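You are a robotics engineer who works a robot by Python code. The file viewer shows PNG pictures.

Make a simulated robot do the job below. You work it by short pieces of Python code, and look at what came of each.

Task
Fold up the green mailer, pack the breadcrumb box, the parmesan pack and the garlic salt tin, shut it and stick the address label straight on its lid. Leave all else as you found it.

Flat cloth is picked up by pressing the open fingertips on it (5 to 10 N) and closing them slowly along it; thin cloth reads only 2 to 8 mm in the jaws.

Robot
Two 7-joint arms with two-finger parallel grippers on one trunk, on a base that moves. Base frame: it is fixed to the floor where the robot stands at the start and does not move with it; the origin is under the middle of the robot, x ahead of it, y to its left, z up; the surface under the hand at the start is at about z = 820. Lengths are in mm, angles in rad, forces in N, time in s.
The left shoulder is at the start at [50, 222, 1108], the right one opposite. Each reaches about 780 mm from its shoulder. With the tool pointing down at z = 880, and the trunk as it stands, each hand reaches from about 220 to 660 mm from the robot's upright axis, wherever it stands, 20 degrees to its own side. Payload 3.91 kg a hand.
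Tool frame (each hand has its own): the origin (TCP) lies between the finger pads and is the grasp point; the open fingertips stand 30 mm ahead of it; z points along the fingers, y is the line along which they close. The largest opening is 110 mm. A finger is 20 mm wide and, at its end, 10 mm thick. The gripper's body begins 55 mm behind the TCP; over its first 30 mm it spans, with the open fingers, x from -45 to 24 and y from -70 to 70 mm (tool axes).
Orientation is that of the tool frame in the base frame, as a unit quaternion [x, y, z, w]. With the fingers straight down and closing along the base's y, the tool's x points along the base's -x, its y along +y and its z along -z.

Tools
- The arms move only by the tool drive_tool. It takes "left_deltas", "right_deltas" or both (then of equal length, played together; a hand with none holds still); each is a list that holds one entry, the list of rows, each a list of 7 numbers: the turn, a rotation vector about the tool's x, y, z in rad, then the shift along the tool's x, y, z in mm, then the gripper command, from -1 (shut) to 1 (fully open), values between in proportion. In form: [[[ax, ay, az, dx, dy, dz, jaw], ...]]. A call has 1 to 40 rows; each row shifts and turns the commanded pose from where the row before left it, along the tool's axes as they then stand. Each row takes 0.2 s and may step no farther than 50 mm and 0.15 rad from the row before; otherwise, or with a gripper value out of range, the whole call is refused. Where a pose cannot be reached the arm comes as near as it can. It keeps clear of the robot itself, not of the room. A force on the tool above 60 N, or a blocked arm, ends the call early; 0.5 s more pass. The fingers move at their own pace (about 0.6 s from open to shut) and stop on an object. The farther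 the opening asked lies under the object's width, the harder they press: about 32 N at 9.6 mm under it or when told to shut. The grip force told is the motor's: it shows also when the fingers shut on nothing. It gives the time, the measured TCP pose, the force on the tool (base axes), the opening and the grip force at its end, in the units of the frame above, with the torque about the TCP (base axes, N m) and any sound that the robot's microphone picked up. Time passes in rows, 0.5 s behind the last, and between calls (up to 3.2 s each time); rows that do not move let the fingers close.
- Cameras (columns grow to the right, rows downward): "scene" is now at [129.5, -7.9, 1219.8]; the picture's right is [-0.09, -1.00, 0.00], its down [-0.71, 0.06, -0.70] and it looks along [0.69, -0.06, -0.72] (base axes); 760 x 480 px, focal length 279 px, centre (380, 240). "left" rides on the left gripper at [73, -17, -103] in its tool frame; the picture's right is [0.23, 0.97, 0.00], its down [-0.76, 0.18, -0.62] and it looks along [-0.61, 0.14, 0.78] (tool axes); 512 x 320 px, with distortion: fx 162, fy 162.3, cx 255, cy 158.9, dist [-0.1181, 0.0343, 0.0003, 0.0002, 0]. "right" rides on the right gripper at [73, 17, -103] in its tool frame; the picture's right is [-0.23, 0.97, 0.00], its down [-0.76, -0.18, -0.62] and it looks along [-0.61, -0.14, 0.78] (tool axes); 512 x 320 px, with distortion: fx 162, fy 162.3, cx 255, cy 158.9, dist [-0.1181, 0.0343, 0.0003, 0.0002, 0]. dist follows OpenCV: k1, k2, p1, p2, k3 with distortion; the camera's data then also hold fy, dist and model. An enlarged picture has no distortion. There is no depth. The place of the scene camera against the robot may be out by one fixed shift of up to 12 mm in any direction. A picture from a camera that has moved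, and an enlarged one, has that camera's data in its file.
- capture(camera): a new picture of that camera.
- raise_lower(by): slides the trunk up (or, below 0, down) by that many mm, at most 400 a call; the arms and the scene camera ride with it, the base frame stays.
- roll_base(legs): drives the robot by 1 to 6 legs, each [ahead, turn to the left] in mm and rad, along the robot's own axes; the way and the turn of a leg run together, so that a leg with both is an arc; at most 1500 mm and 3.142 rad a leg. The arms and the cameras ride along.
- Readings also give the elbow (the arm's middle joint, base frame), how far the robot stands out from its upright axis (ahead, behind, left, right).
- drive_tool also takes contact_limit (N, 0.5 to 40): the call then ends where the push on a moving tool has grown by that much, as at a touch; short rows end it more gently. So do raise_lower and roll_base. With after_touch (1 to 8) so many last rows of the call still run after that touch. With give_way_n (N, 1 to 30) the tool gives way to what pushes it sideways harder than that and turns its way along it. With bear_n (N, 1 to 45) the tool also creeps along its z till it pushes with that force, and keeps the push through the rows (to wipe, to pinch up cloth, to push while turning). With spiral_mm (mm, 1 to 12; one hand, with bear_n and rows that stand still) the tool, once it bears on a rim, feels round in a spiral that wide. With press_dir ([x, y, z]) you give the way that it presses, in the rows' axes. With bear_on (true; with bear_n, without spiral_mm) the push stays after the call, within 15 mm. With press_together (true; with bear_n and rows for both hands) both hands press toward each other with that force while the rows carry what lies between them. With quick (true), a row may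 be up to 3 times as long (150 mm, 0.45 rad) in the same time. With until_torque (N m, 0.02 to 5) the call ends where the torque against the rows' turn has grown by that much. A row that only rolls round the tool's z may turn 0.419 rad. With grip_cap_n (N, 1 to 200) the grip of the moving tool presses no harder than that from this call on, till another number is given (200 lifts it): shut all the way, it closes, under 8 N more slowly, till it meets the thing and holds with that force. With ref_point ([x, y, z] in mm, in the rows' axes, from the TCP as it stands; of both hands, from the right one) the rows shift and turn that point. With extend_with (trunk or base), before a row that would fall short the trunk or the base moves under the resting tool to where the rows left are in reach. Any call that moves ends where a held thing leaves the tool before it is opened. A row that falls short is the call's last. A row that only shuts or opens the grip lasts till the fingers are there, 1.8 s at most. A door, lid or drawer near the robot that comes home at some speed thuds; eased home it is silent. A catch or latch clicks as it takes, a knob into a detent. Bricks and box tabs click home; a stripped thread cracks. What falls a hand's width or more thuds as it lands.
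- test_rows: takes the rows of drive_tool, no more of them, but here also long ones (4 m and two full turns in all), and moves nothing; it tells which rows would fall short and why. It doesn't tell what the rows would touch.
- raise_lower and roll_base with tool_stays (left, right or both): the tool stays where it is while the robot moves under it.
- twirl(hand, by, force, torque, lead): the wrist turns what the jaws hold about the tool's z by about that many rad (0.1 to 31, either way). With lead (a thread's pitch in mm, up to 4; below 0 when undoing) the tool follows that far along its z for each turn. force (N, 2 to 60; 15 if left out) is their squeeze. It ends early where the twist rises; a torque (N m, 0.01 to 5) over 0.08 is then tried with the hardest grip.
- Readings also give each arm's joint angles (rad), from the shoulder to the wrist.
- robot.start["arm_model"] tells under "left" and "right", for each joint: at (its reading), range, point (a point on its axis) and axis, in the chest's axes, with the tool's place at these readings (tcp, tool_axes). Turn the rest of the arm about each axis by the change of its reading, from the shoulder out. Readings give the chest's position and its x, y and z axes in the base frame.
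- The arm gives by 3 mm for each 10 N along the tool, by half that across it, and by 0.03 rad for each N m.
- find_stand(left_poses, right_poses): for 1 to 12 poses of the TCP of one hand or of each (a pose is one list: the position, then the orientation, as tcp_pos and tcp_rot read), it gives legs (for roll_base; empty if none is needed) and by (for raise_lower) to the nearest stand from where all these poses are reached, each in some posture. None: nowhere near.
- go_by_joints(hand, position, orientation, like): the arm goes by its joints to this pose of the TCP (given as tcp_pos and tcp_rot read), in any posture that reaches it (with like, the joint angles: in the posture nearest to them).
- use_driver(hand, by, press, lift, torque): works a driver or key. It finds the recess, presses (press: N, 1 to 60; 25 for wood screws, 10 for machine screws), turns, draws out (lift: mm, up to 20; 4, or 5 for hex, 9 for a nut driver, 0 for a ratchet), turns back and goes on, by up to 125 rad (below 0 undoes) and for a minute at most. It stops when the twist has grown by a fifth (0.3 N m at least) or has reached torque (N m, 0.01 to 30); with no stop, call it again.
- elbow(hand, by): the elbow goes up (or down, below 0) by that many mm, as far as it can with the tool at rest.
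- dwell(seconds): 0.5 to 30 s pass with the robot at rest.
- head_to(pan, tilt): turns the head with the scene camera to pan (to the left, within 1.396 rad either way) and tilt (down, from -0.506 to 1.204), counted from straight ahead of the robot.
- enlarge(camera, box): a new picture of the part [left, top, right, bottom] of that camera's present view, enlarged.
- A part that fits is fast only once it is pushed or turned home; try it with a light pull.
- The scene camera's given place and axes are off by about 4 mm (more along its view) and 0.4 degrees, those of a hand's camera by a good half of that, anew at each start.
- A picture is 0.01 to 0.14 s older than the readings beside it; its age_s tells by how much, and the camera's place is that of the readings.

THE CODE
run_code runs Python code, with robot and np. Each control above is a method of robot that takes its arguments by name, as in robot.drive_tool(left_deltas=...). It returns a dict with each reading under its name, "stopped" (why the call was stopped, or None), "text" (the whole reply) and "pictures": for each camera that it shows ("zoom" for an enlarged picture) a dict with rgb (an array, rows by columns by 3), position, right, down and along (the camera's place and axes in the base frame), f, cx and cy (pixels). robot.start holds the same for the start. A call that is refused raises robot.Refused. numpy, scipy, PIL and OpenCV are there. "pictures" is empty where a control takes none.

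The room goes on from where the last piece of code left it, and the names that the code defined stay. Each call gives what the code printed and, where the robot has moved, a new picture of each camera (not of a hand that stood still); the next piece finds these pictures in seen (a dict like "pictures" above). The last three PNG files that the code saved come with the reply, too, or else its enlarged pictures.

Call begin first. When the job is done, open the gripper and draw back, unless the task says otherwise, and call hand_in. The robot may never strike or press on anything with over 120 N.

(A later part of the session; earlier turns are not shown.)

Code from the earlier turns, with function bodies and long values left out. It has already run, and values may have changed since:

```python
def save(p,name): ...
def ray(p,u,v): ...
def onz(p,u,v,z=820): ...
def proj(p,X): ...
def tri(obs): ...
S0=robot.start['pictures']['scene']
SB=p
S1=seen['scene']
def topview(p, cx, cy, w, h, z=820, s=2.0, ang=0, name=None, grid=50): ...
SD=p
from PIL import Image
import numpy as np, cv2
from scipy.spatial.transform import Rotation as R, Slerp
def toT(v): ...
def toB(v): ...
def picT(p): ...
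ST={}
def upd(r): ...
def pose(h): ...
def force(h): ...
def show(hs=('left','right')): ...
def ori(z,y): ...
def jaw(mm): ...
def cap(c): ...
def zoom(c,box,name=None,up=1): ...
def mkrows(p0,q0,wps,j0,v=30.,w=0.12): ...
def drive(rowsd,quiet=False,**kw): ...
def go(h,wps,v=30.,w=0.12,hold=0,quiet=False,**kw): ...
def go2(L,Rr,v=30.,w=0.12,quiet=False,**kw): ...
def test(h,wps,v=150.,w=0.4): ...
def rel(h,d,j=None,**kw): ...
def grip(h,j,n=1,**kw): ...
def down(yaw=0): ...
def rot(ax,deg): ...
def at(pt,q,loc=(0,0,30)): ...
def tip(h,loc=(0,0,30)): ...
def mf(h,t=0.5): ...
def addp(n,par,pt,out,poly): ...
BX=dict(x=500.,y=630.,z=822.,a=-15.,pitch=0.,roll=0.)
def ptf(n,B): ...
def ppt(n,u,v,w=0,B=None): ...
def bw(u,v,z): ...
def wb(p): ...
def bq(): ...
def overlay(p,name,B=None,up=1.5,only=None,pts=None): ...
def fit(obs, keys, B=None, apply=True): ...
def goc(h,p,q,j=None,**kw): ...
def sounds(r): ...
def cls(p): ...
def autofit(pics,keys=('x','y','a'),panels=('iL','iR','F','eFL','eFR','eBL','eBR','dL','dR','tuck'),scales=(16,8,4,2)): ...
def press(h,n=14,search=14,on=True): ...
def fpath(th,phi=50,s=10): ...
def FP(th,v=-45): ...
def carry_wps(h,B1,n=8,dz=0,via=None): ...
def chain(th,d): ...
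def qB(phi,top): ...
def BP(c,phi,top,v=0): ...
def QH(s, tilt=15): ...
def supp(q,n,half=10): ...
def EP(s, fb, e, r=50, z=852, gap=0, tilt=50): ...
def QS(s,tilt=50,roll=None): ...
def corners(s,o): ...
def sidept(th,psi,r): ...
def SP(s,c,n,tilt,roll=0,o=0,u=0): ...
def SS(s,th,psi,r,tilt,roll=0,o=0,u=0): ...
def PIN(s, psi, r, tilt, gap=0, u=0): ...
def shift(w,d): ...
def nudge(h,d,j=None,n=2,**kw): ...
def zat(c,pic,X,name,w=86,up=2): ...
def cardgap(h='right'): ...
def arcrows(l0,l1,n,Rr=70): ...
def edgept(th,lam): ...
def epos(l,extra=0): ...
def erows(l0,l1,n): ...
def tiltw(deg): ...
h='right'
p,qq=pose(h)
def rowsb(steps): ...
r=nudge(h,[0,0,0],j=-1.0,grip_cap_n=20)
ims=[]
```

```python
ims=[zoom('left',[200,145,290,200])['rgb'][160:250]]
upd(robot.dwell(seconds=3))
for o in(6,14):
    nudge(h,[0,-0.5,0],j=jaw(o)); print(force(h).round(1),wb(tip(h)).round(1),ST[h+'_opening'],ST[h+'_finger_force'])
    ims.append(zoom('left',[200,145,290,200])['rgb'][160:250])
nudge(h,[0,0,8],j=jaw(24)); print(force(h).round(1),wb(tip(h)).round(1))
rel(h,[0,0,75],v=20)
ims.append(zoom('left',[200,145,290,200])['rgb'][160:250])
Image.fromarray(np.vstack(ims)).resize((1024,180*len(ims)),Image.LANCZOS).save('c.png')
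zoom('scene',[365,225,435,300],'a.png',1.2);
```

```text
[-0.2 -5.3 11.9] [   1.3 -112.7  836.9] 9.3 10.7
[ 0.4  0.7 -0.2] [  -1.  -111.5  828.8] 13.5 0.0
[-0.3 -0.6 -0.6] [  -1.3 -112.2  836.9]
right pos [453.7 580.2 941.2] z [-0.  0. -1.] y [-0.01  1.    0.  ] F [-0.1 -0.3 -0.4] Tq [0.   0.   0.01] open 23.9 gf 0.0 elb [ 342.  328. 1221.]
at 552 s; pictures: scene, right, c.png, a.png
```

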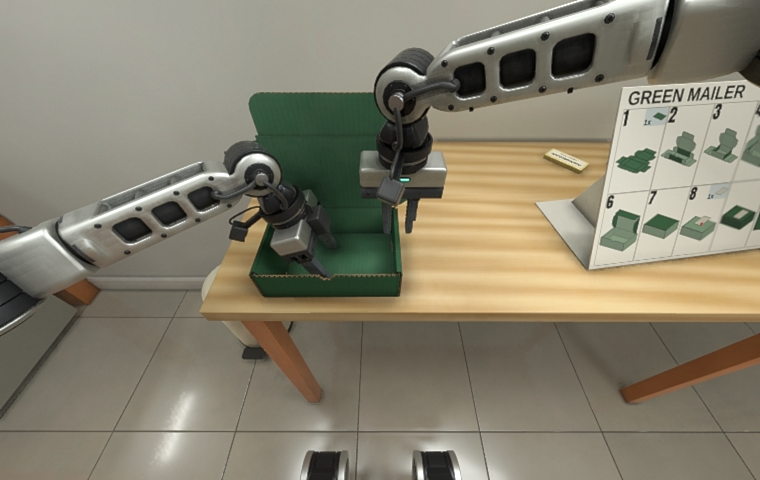

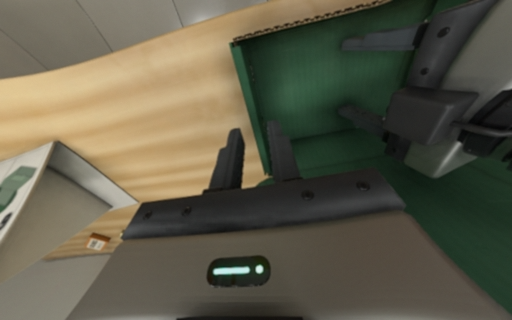

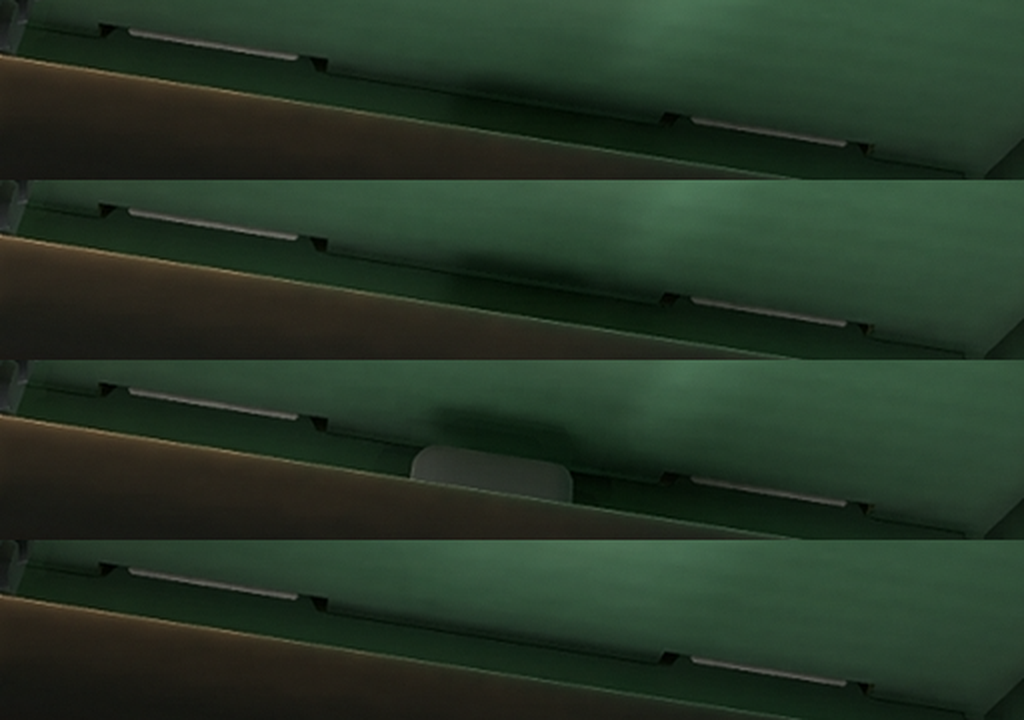

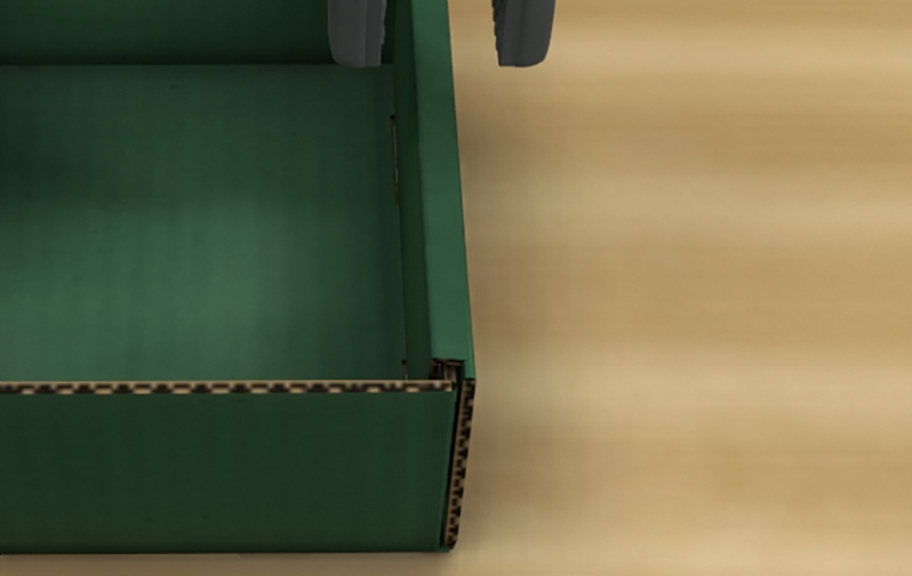

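```python
BX.update(sR=90,iR=90)
rel('left',[0,5,95],v=20,quiet=True)
wl=[(at(bw(-35,90,935),down(265)),down(265),jaw(58)),(at(bw(-40,100,935),down(180)),down(180)),(at(bw(-30,110,935),down(90)),down(90)),(at(bw(0,100,925),down(0)),bq()*down(0))]
wr=[(at(bw(-30,-130,935),down(-10)),down(-10),jaw(70)),(at(bw(-40,-150,935),down(-100)),down(-100)),(at(bw(-40,-150,935),down(-180)),down(-180)),(at(bw(-30,-120,935),down(-265)),down(-265))]
go2(wl,wr)
qh=QH(-1,20)
go('right',[(at(bw(-5,-5,915),qh),qh)],quiet=True)
goc('right',at(bw(-5,-5,836),qh),qh,v=15)
press('right',18)
La=cap('left'); overlay(La,'a.png',up=2.5); zoom('right',[200,140,310,205],'c.png',2);
```

```text
left pos [450.5 794.5 955.7] z [-0. -0. -1.] y [-0.  1. -0.] F [-1.4  0.3  0.1] Tq [-0.03  0.01  0.  ] open 57.3 gf 0.1 elb [ 282. 1023. 1105.]
right pos [421.1 574.7 964.7] z [-0.  0. -1.] y [-1.   -0.09  0.  ] F [ 0.1 -1.3  0.4] Tq [-0.03  0.02  0.  ] open 70.0 gf 0.1 elb [ 302.  363. 1316.]
right pos [448.9 677.5 865.9] z [-0.    0.34 -0.94] y [-1.   -0.01 -0.  ] F [-0.3 -0.7 -0.1] Tq [-0.   -0.03 -0.02] open 70.0 gf 0.1 elb [ 352.  404. 1213.]
touch at tip [448.2 687.9 826.1]
right pos [448.3 677.6 854. ] z [-0.    0.34 -0.94] y [-1. -0.  0.] F [-4.4 -2.8 16.9] Tq [-0.11  0.09  0.03] open 69.9 gf 0.1 elb [ 352.  407. 1206.]
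at 573 s; pictures: scene, right, left, a.png, c.png
```

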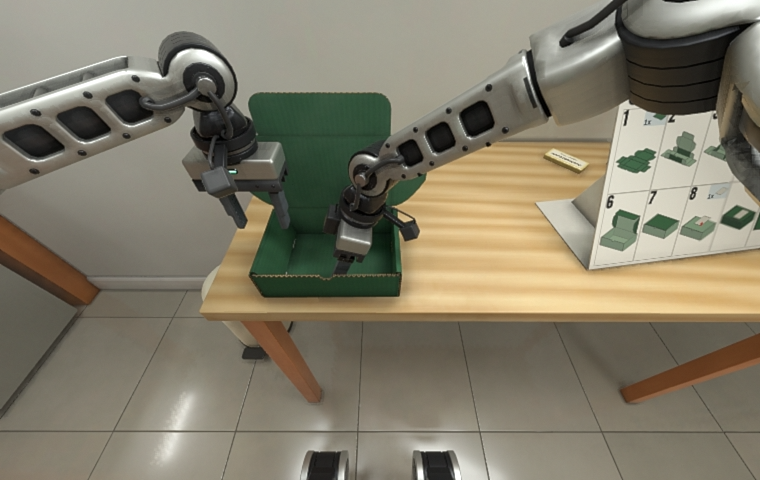

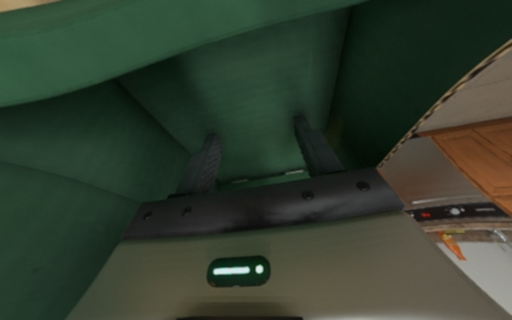

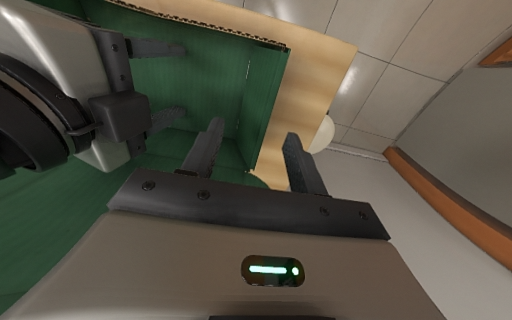

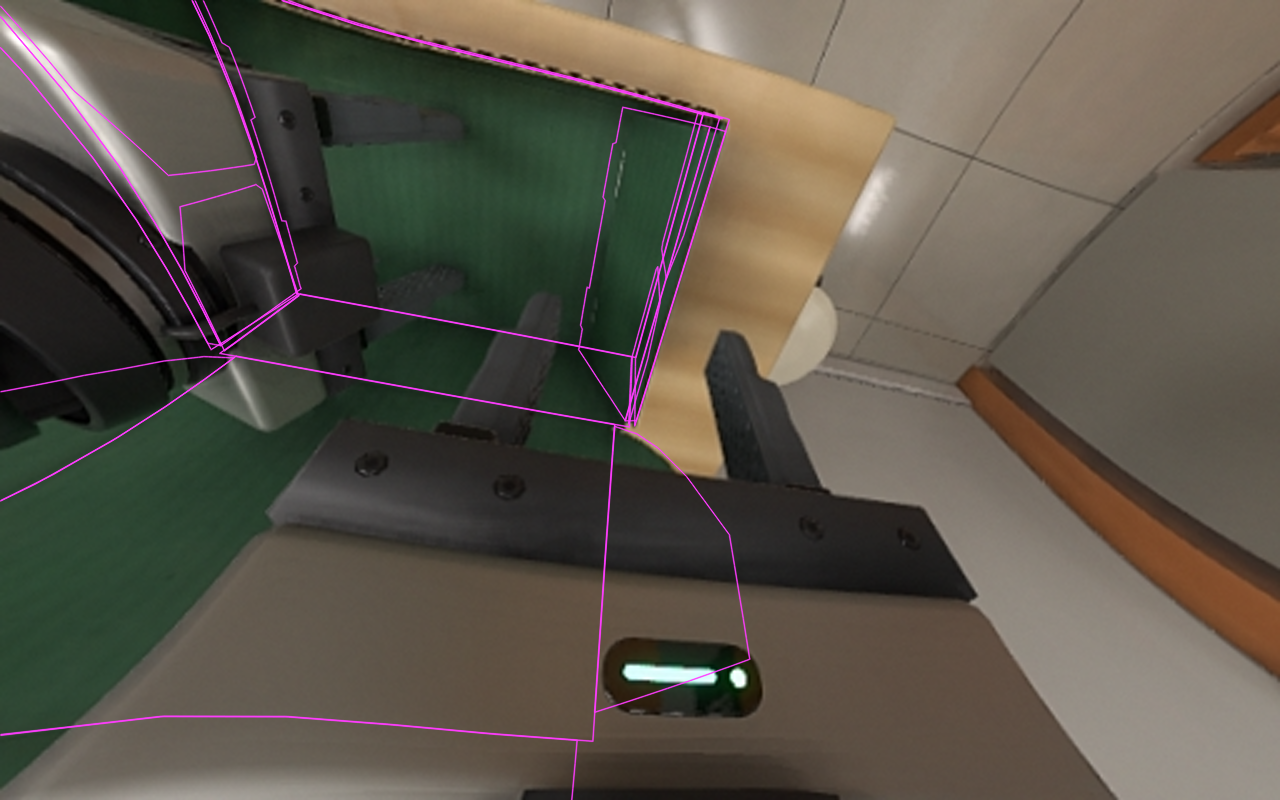

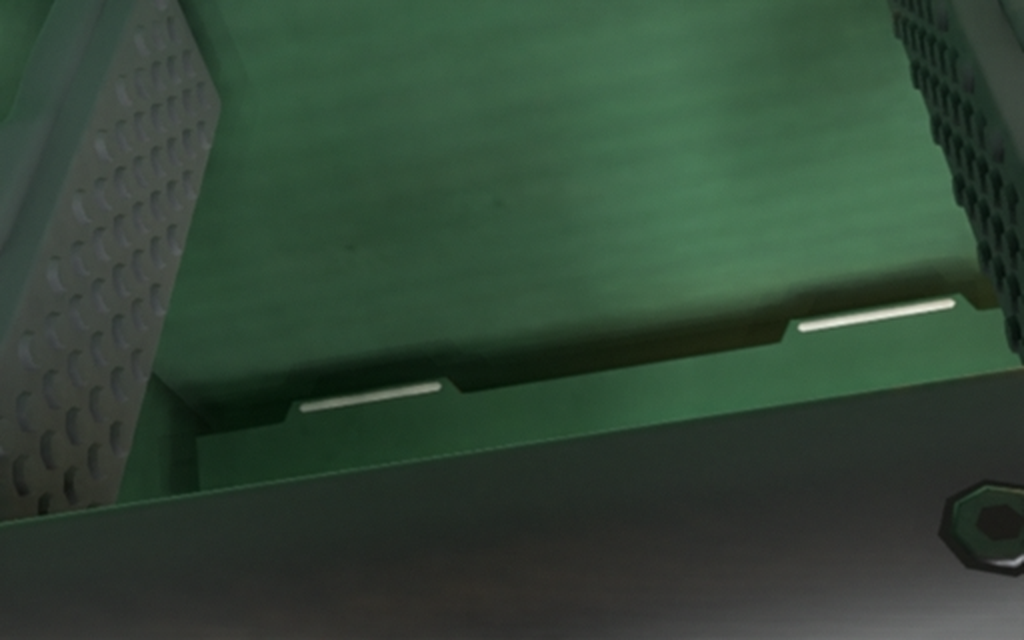

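```python
h='left'; s=1; q=QS(1,0,0)
goc(h,at(bw(0,101,905),q),q,jaw(48))
go(h,(at(bw(0,101,845),q),q),v=12)
p,qq=pose(h); v0=wb(tip(h))[1]
r=drive({h:rowsb([([0,0,0],42),([0,102.5-v0,0],34),([0,2,0],27),([0,0,0],27)])},grip_cap_n=200,quiet=True); print(force(h).round(1),wb(tip(h)).round(1),ST[h+'_opening'],ST[h+'_finger_force'])
v0=wb(tip(h))[1]; dv=(112.8-v0)/4
r=drive({h:rowsb([([0,dv,0],21),([0,dv,0.5],15),([0,dv,0.8],9),([0,dv,0.8],1),([0,0,0],1),([0,0,0],1)])},quiet=True); print(force(h).round(1),wb(tip(h)).round(1),ST[h+'_opening'],ST[h+'_finger_force'])
for i in range(5):
    if force(h)[2]<-6 or ST[h+'_opening']<11: break
    nudge(h,[0,0,1.5],j=jaw(1)); print(force(h).round(1),wb(tip(h)).round(1),ST[h+'_opening'],ST[h+'_finger_force'])
ims=[zoom('right',[215,150,305,205])['rgb'][130:260]]
if ST[h+'_opening']<11:
    r=nudge(h,[0,0,0],j=-1.0,grip_cap_n=20)
    for i in range(7):
        r=nudge(h,[0,0,-2.5]); print(force(h).round(1),wb(tip(h)).round(1),ST[h+'_opening'],ST[h+'_finger_force'])
        ims.append(zoom('right',[215,150,305,205])['rgb'][130:260])
        if force(h)[2]>34 or tip(h)[2]<839 or 'click' in r['text']: break
Image.fromarray(np.vstack(ims)).resize((1024,260*len(ims)),Image.LANCZOS).save('c.png')
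```

```text
left pos [452.3 793.3 935.2] z [ 0.  0. -1.] y [-0.01  1.    0.  ] F [-0.2 -0.3  0.2] Tq [0.02 0.06 0.02] open 47.4 gf 0.1 elb [ 279. 1023. 1097.]
left pos [453.3 792.4 875.9] z [-0. -0. -1.] y [-0.  1. -0.] F [-0.2 -0.7 -0.1] Tq [ 0.03 -0.01  0.  ] open 47.4 gf 0.0 elb [ 276. 1021. 1074.]
[1.  0.5 0.3] [3.000e-01 1.050e+02 8.463e+02] 27.0 0.2
[ 0.3 -2.  -4. ] [-3.000e-01  1.121e+02  8.463e+02] 8.5 26.2
[ 2.2 -0.8 -0.1] [-1.000e-01  1.124e+02  8.463e+02] 8.6 19.4
[-1.5 -1.   7.8] [-1.000e-01  1.124e+02  8.463e+02] 8.6 19.3
[ 0.4 -0.1 12. ] [-1.000e-01  1.124e+02  8.463e+02] 8.6 19.8
[-0.1 -0.1 13.2] [-1.000e-01  1.124e+02  8.463e+02] 8.6 19.8
[-1.4  1.6 17.9] [  0.  112.5 846.2] 8.4 19.6
[-2.8  2.8 22. ] [  1.5 113.  844.9] 8.5 20.6
  >> heard: click, click
[-4.5  0.5 23.6] [  1.5 113.2 844.2] 9.0 20.8
at 586 s; pictures: scene, left
```

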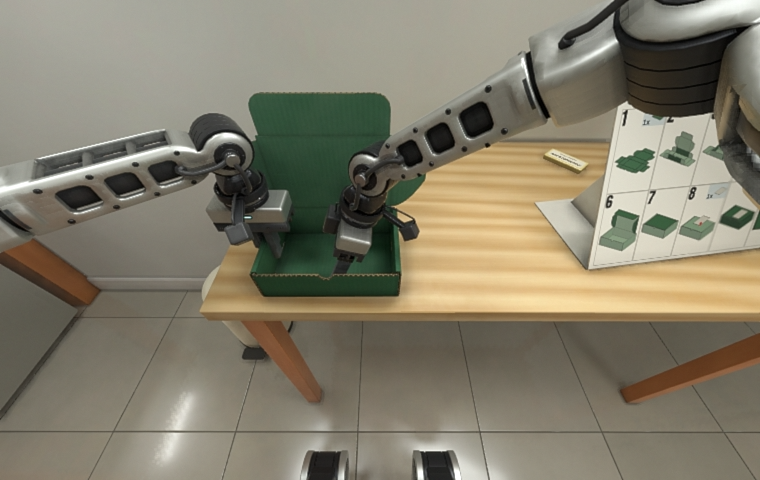

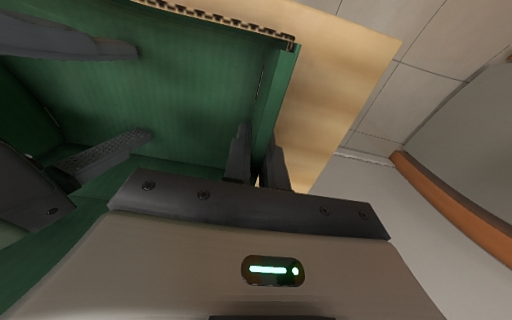

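```python
upd(robot.dwell(seconds=2))
nudge(h,[0,0,6],j=jaw(6)); print(force(h).round(1),wb(tip(h)).round(1),ST[h+'_opening'])
nudge(h,[0,0,6],j=jaw(24)); print(force(h).round(1),wb(tip(h)).round(1),ST[h+'_opening'])
rel(h,[0,0,85],v=20)
BX.update(sL=90,iL=90)
zoom('right',[215,150,305,205],'a.png',2)
zoom('scene',[240,225,320,305],'b.png',1.2);
```

```text
[1.9 0.3 6.7] [  1.7 112.2 841.1] 9.2
[0.2 0.5 0.8] [3.000e-01 1.131e+02 8.454e+02] 24.4
left pos [453.6 805.9 958.2] z [-0.01  0.   -1.  ] y [0. 1. 0.] F [-0.7 -0.5 -0.4] Tq [-0.02 -0.05  0.02] open 24.4 gf 0.0 elb [ 277. 1028. 1104.]
at 591 s; pictures: scene, left, a.png, b.png
```

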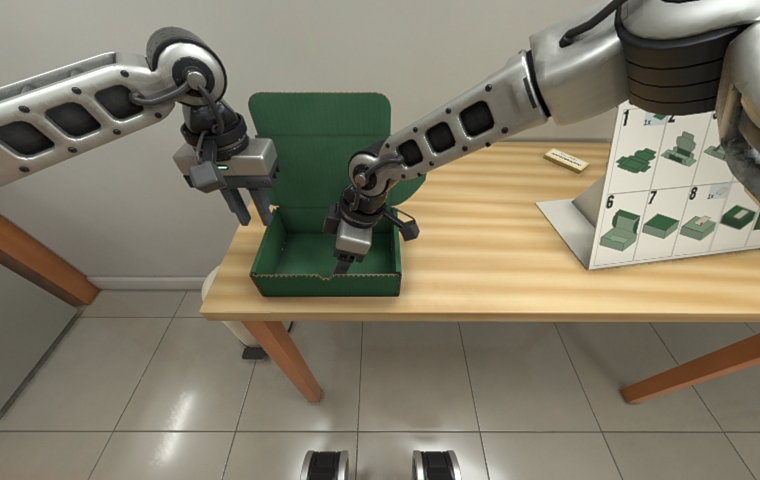

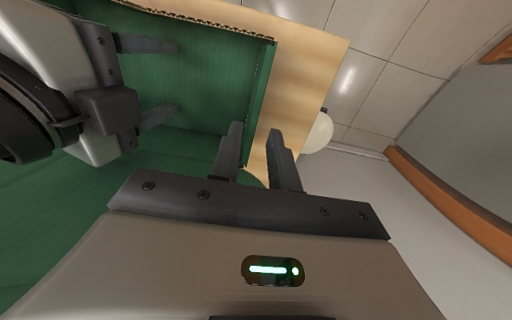

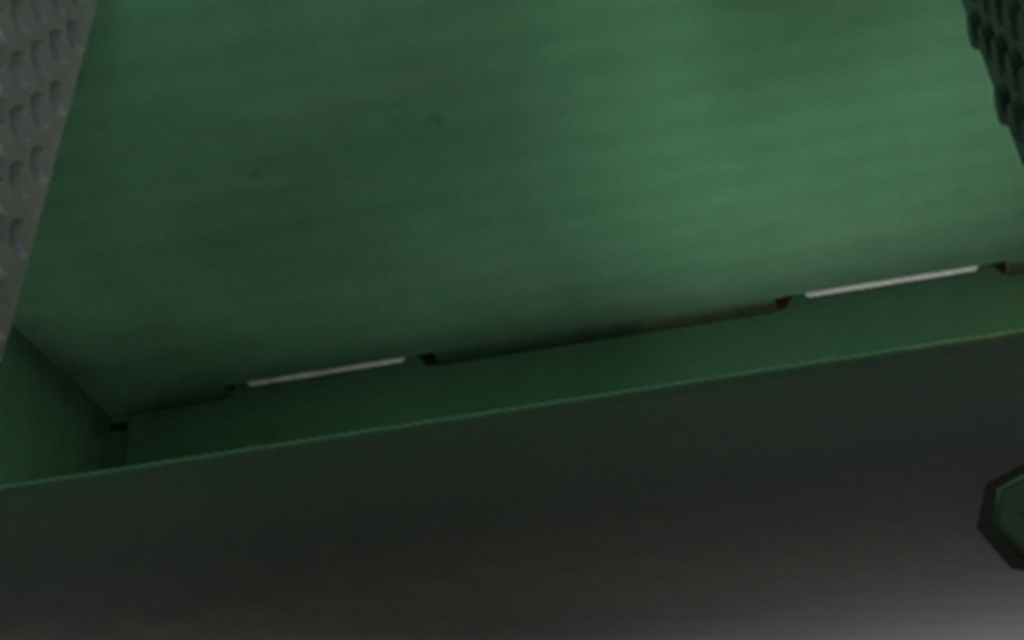

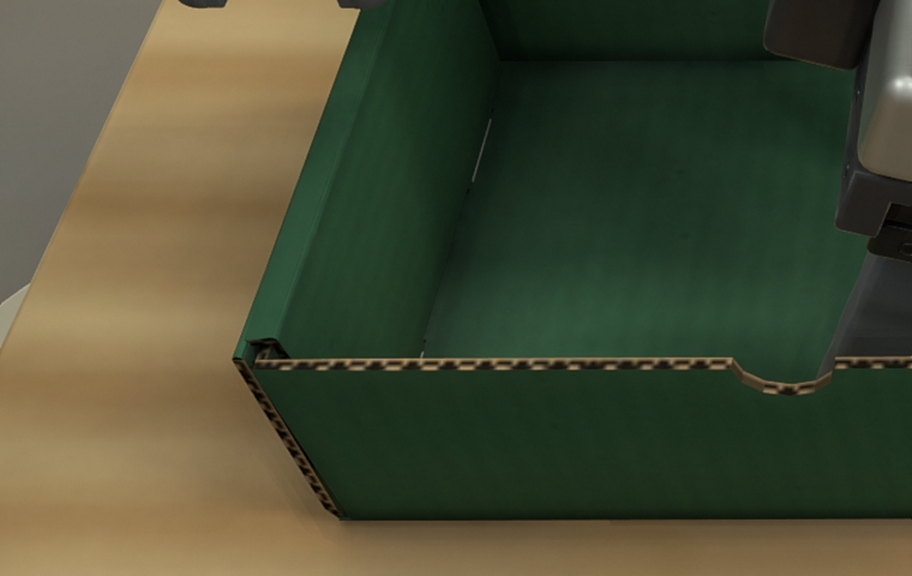

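```python
rel('right',[0,-10,100],v=20,quiet=True)
go('right',[([420,540,1000],down(-260)),([420,470,1020],down(-170)),([450,450,1040],down(-90))],quiet=True)
# look toward the goods
def look(h,cam_pos,target,up=(0,0,1)):
    # orientation whose camera sees target a little above picture centre
    d=np.array(target,float)-cam_pos; d/=np.linalg.norm(d)
    sgn=1 if h=='right' else -1
    a=np.array([-0.42,-0.1*sgn,0.90]); a/=np.linalg.norm(a)   # view ray in tool axes
    yt=np.array([0,1.,0]); yt=yt-a*(yt@a); yt/=np.linalg.norm(yt)
    yw=np.cross(up,d); yw/=np.linalg.norm(yw)
    Q=R.from_matrix(np.stack([d,yw,np.cross(d,yw)],1)@np.stack([a,yt,np.cross(a,yt)],1).T)
    return np.array(cam_pos)-Q.apply([73,17*sgn,-103]),Q
P,Q=look('right',np.array([540,400,1100.]),[790,0,830]); print(P,Q.as_matrix().round(2))
r=test('right',(P,Q))
if 'every row' in r['text']: go('right',(P,Q)); print(cardgap())
G1=cap('right')
```

```text
[ 599.78551245  295.90672993 1057.37039025] [[-0.47  0.8   0.38]
 [ 0.67  0.6  -0.44]
 [-0.58  0.05 -0.81]]
right 3 rows: every row is in reach
right pos [ 601.   295.2 1057.9] z [ 0.39 -0.44 -0.81] y [0.8  0.6  0.05] F [-0.  -0.3  0.8] Tq [-0.02  0.05  0.  ] open 70.0 gf 0.0 elb [ 288.  222. 1245.]
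{'forearm': 142, 'hand': -6, 'cam': 150}
at 602 s; pictures: scene, right
```

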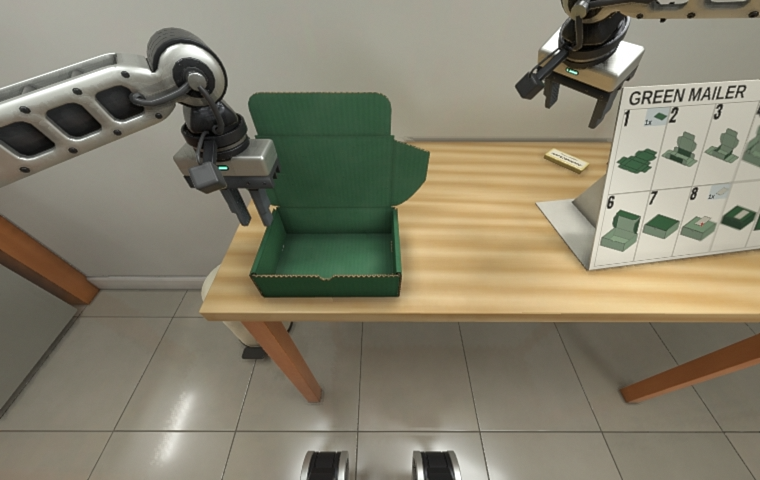

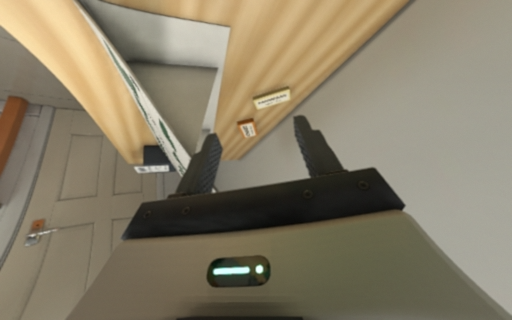

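```python
Ga=zoom('right',[215,75,315,145],'a.png',2)
rel('right',[0,70,20],v=20,quiet=True)
P,Q=look('right',np.array([500,380,1270.]),[810,0,830]); print(P)
r=test('right',(P,Q))
if 'every row' in r['text']:
    go('right',[(P+[0,60,0],Q),(P,Q)]); print(cardgap())
G2=cap('right'); Gb=zat('right',G2,[810,0,830],'b.png',w=110)
Gs=zoom('scene',[530,135,610,185],'c.png',1.2)
```

```text
[ 565.02126296  293.22307769 1203.14941199]
right 1 rows: every row is in reach
right pos [ 566.6  295.6 1206.7] z [ 0.32 -0.24 -0.92] y [0.72 0.69 0.07] F [ 0.8  0.6 -0.2] Tq [-0.01  0.03  0.01] open 70.0 gf 0.1 elb [ 260.  220. 1295.]
{'forearm': 261, 'hand': 61, 'cam': 231}
at 605 s; pictures: scene, right, a.png, b.png, c.png
```

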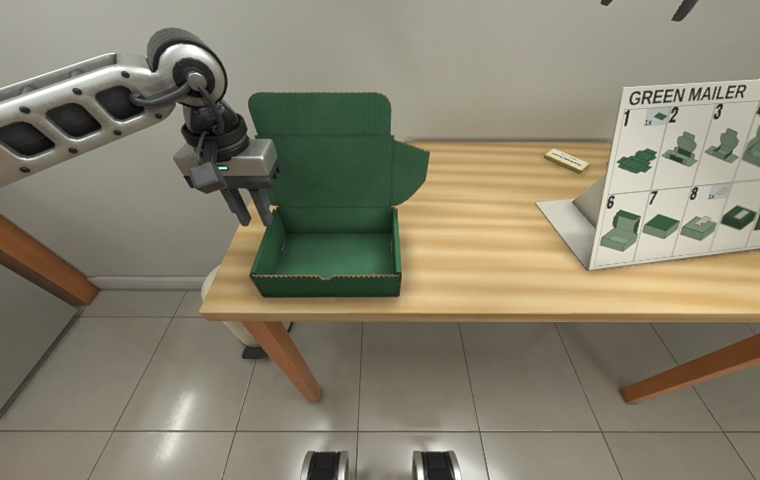

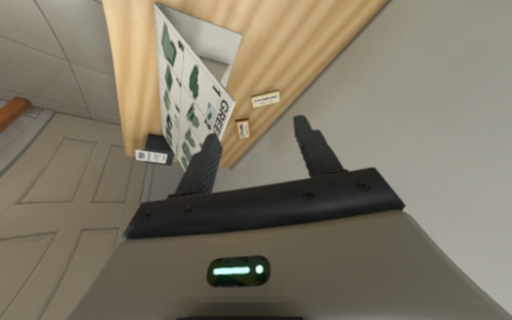

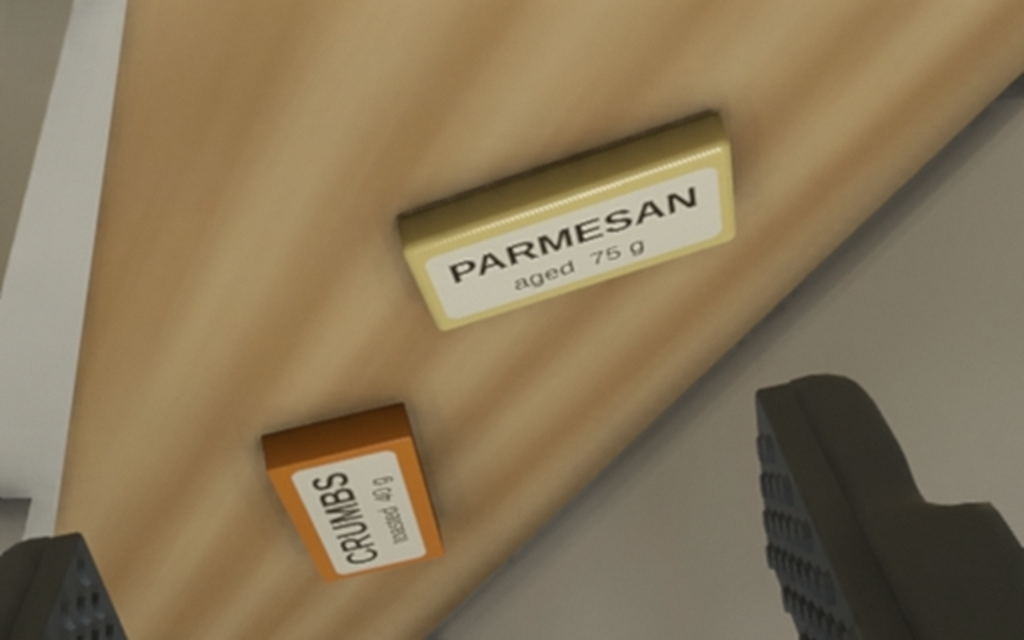

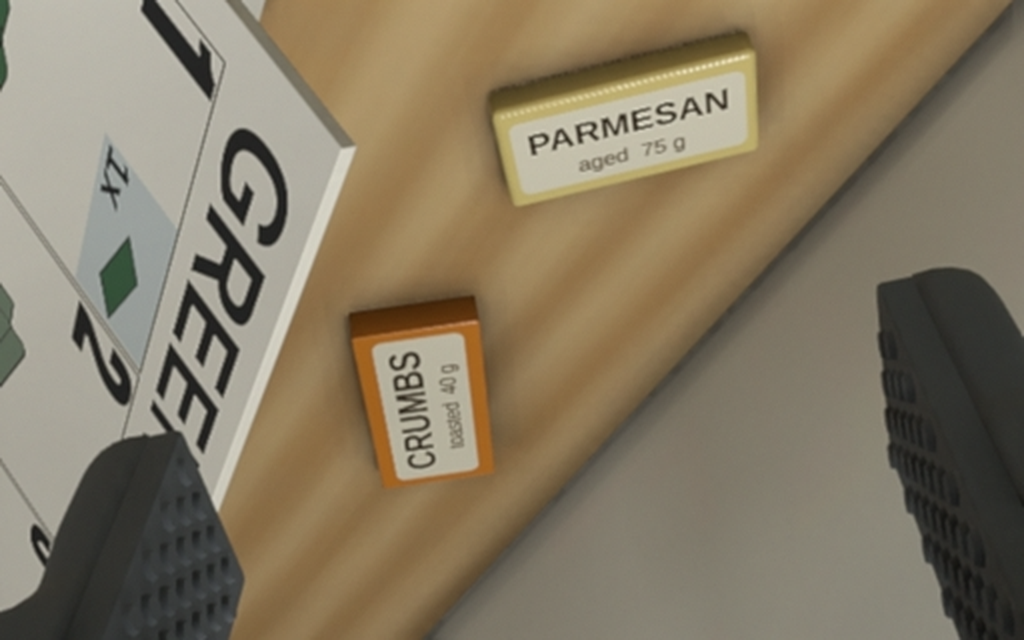

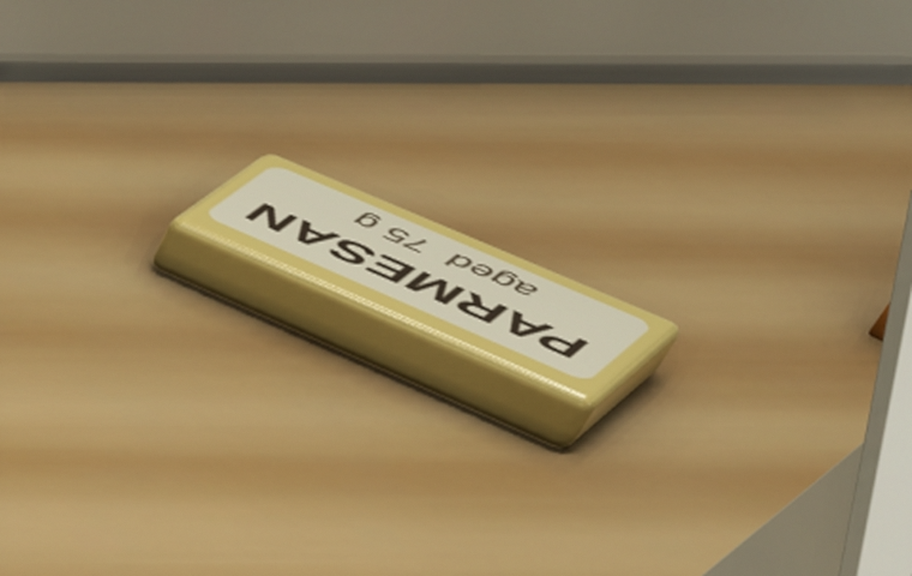

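```python
np.set_printoptions(suppress=True,precision=1)
def T2(*obs):
    X,res=tri([(p,u/k,v/k) for p,k,u,v in obs]); return X,np.round(res,1)
print('parm top corners')
print(T2((Ga,2,728,140),(Gb,2,755,52),(Gs,1.2,172,222)))
print(T2((Ga,2,736,238),(Gb,2,759,148),(Gs,1.2,270,152)))
print(T2((Ga,2,443,331),(Gb,2,515,208),(Gs,1.2,681,326)))
print(T2((Ga,2,403,252),(Gb,2,493,116),(Gs,1.2,590,408)))
print('parm bottom',onz(Ga,718/2,111/2),onz(Ga,398/2,217/2),onz(Gb,747/2,32/2),onz(Gb,490/2,92/2))
print('crumb top')
for a,b in[((267,471),(352,339)),((411,436),(479,320)),((443,557),(494,474)),((326,582),(386,489))]: print(T2((Ga,2,*a),(Gb,2,*b)),onz(Ga,a[0]/2,a[1]/2,843),onz(Gb,b[0]/2,b[1]/2,843))
print('crumb bottom',onz(Ga,262/2,437/2),onz(Ga,403/2,403/2),onz(Gb,349/2,313/2),onz(Gb,475/2,296/2))
print('table back edge',onz(Gb,440/2,625/2),onz(Gb,1010/2,0))
SE=picT(seen['scene'])
print('card tl',T2((Gb,2,347,149),(SE,1,624,87)))
print('card foot',onz(G2,241,35),onz(G2,155,4),onz(G1,230,27))
S0T=picT(S0);S1T=picT(S1);SDT=picT(SD);SBT=picT(SB)
print('card tr',T2((SBT,1,337,208),(S1T,1,521,173)))
print('card br',onz(S1T,509,317),onz(SDT,532,177),onz(SBT,375,339))
print('tin',T2((S1T,1,527,255),(SBT,1,373,273),(SDT,1,573,116)))
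print('room corner',onz(SBT,506,312,0),onz(SBT,537,338,0),onz(S1T,684,368,0),onz(S1T,755,465,0))
```

```text
parm top corners
(array([810.3, 164.4, 835.3]), array([0.9, 1.8, 2.7]))
(array([838.7, 131.1, 837.2]), array([1.3, 2.3, 3.2]))
(array([767.8,  64.9, 834.6]), array([1.4, 1.9, 2.7]))
(array([737.5,  99. , 834. ]), array([1.1, 2.1, 2.3]))
parm bottom [815.7 160.6 820. ] [740.6  97.  820. ] [813.2 164.2 820. ] [738.4 101.3 820. ]
crumb top
(array([735.8, -17.9, 841.2]), array([0.3, 0.3])) [734.8 -15.  843. ] [734.6 -16.2 843. ]
(array([780.8,  12.9, 841.3]), array([0.2, 0.2])) [779.5  15.4 843. ] [779.5  14.3 843. ]
(array([840.4, -77.5, 841.3]), array([0.1, 0.1])) [838.3 -74.3 843. ] [839.2 -75.6 843. ]
(array([ 797.2, -108.6,  839.3]), array([0.2, 0.2])) [ 793.8 -101.4  843. ] [ 794.5 -104.4  843. ]
crumb bottom [741.4 -28.3 820. ] [787.2   2.3 820. ] [738.9 -23.5 820. ] [785.4   6.7 820. ]
table back edge [ 900.2 -239.   820. ] [897.8 218.5 820. ]
card tl (array([ 582.5,  247.2, 1086.9]), array([2.3, 2.3]))
card foot [622.5 253.2 820. ] [437. 224. 820.] [626.5 251.4 820. ]
card tr (array([ 737.2, -200.6, 1035.4]), array([2.4, 2.4]))
card br [ 496.6 -198.9  820. ] [ 502.  -197.3  820. ] [ 493.9 -191.7  820. ]
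tin (array([ 718.1, -288.9,  802.2]), array([1.6, 3.3, 1.7]))
room corner [  870.6 -1258.5     0. ] [  652.1 -1273.1     0. ] [  905.8 -1317.3     0. ] [  544.3 -1356.1     0. ]
at 605 s; pictures: none, as the robot has not moved
```

```python
go('right',[([480,400,1210],down(-45)),([380,380,1200],down(-20))],quiet=True)
P,Q=look('left',np.array([260,1130,1000.]),[100,600,720]); print(P,Q.as_matrix().round(2))
w=[([420,930,1000],down(0),1.0),(P,Q)]
r=test('left',w)
P2,Q2=np.array([330,1010,950.]),rot('x',-55)*down(20)
r=test('left',[w[0],(P2,Q2)])
```

```text
[ 229.  1011.9  963.6] [[ 0.3  0.9 -0.3]
 [ 0.7 -0.4 -0.6]
 [-0.6 -0.1 -0.8]]
left 7 rows: left hand would fall short: row 3, 4, 5, 6, 7 (row 3: joint 7 at its end (1 is at the shoulder); short by 18.0 mm and 0.175 rad; another posture of the arm reaches the last pose; with extend_with the robot looks for a place from which the rows are in reach)
left 4 rows: every row is in reach
at 607 s; pictures: scene, right
```

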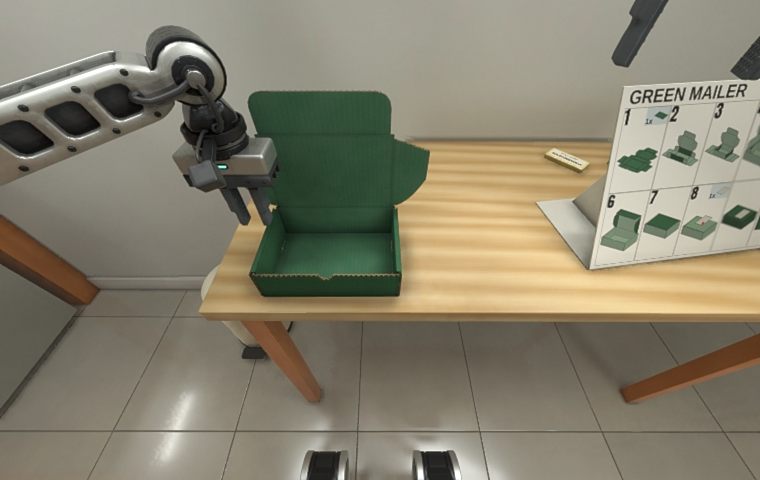

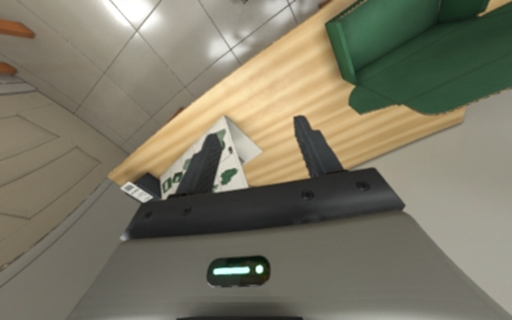

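```python
Q=rot('x',-45)*down(262)
w=[([400,930,1000],down(20),1.0),([330,1000,1000],down(130)),([280,1020,980],down(230)),(np.array([200,1020,900.]),Q)]
r=test('left',w)
if 'every row' in r['text']: go('left',w)
B1=cap('left')
im=cv2.resize(B1['rgb'],None,fx=2.5,fy=2.5,interpolation=cv2.INTER_CUBIC)
for z in(600,700,800,900,1000):
    for x in(12,112,212,312):
        u,v=proj(B1,[x,604,z])[0]*2.5; cv2.circle(im,(int(u),int(v)),3,(255,0,255),-1); cv2.putText(im,f'{x-12},{z}',(int(u)+4,int(v)),0,0.4,(255,0,255),1)
Image.fromarray(im).save('a.png')
```

```text
left 14 rows: every row is in reach
left pos [ 198.3 1018.3  900.5] z [ 0.  -0.7 -0.7] y [ 1.  -0.1  0.1] F [-0.  -0.2 -0.4] Tq [-0. -0. -0.] open 110.0 gf 0.0 elb [ -50. 1106. 1183.]
at 617 s; pictures: scene, left, a.png
```

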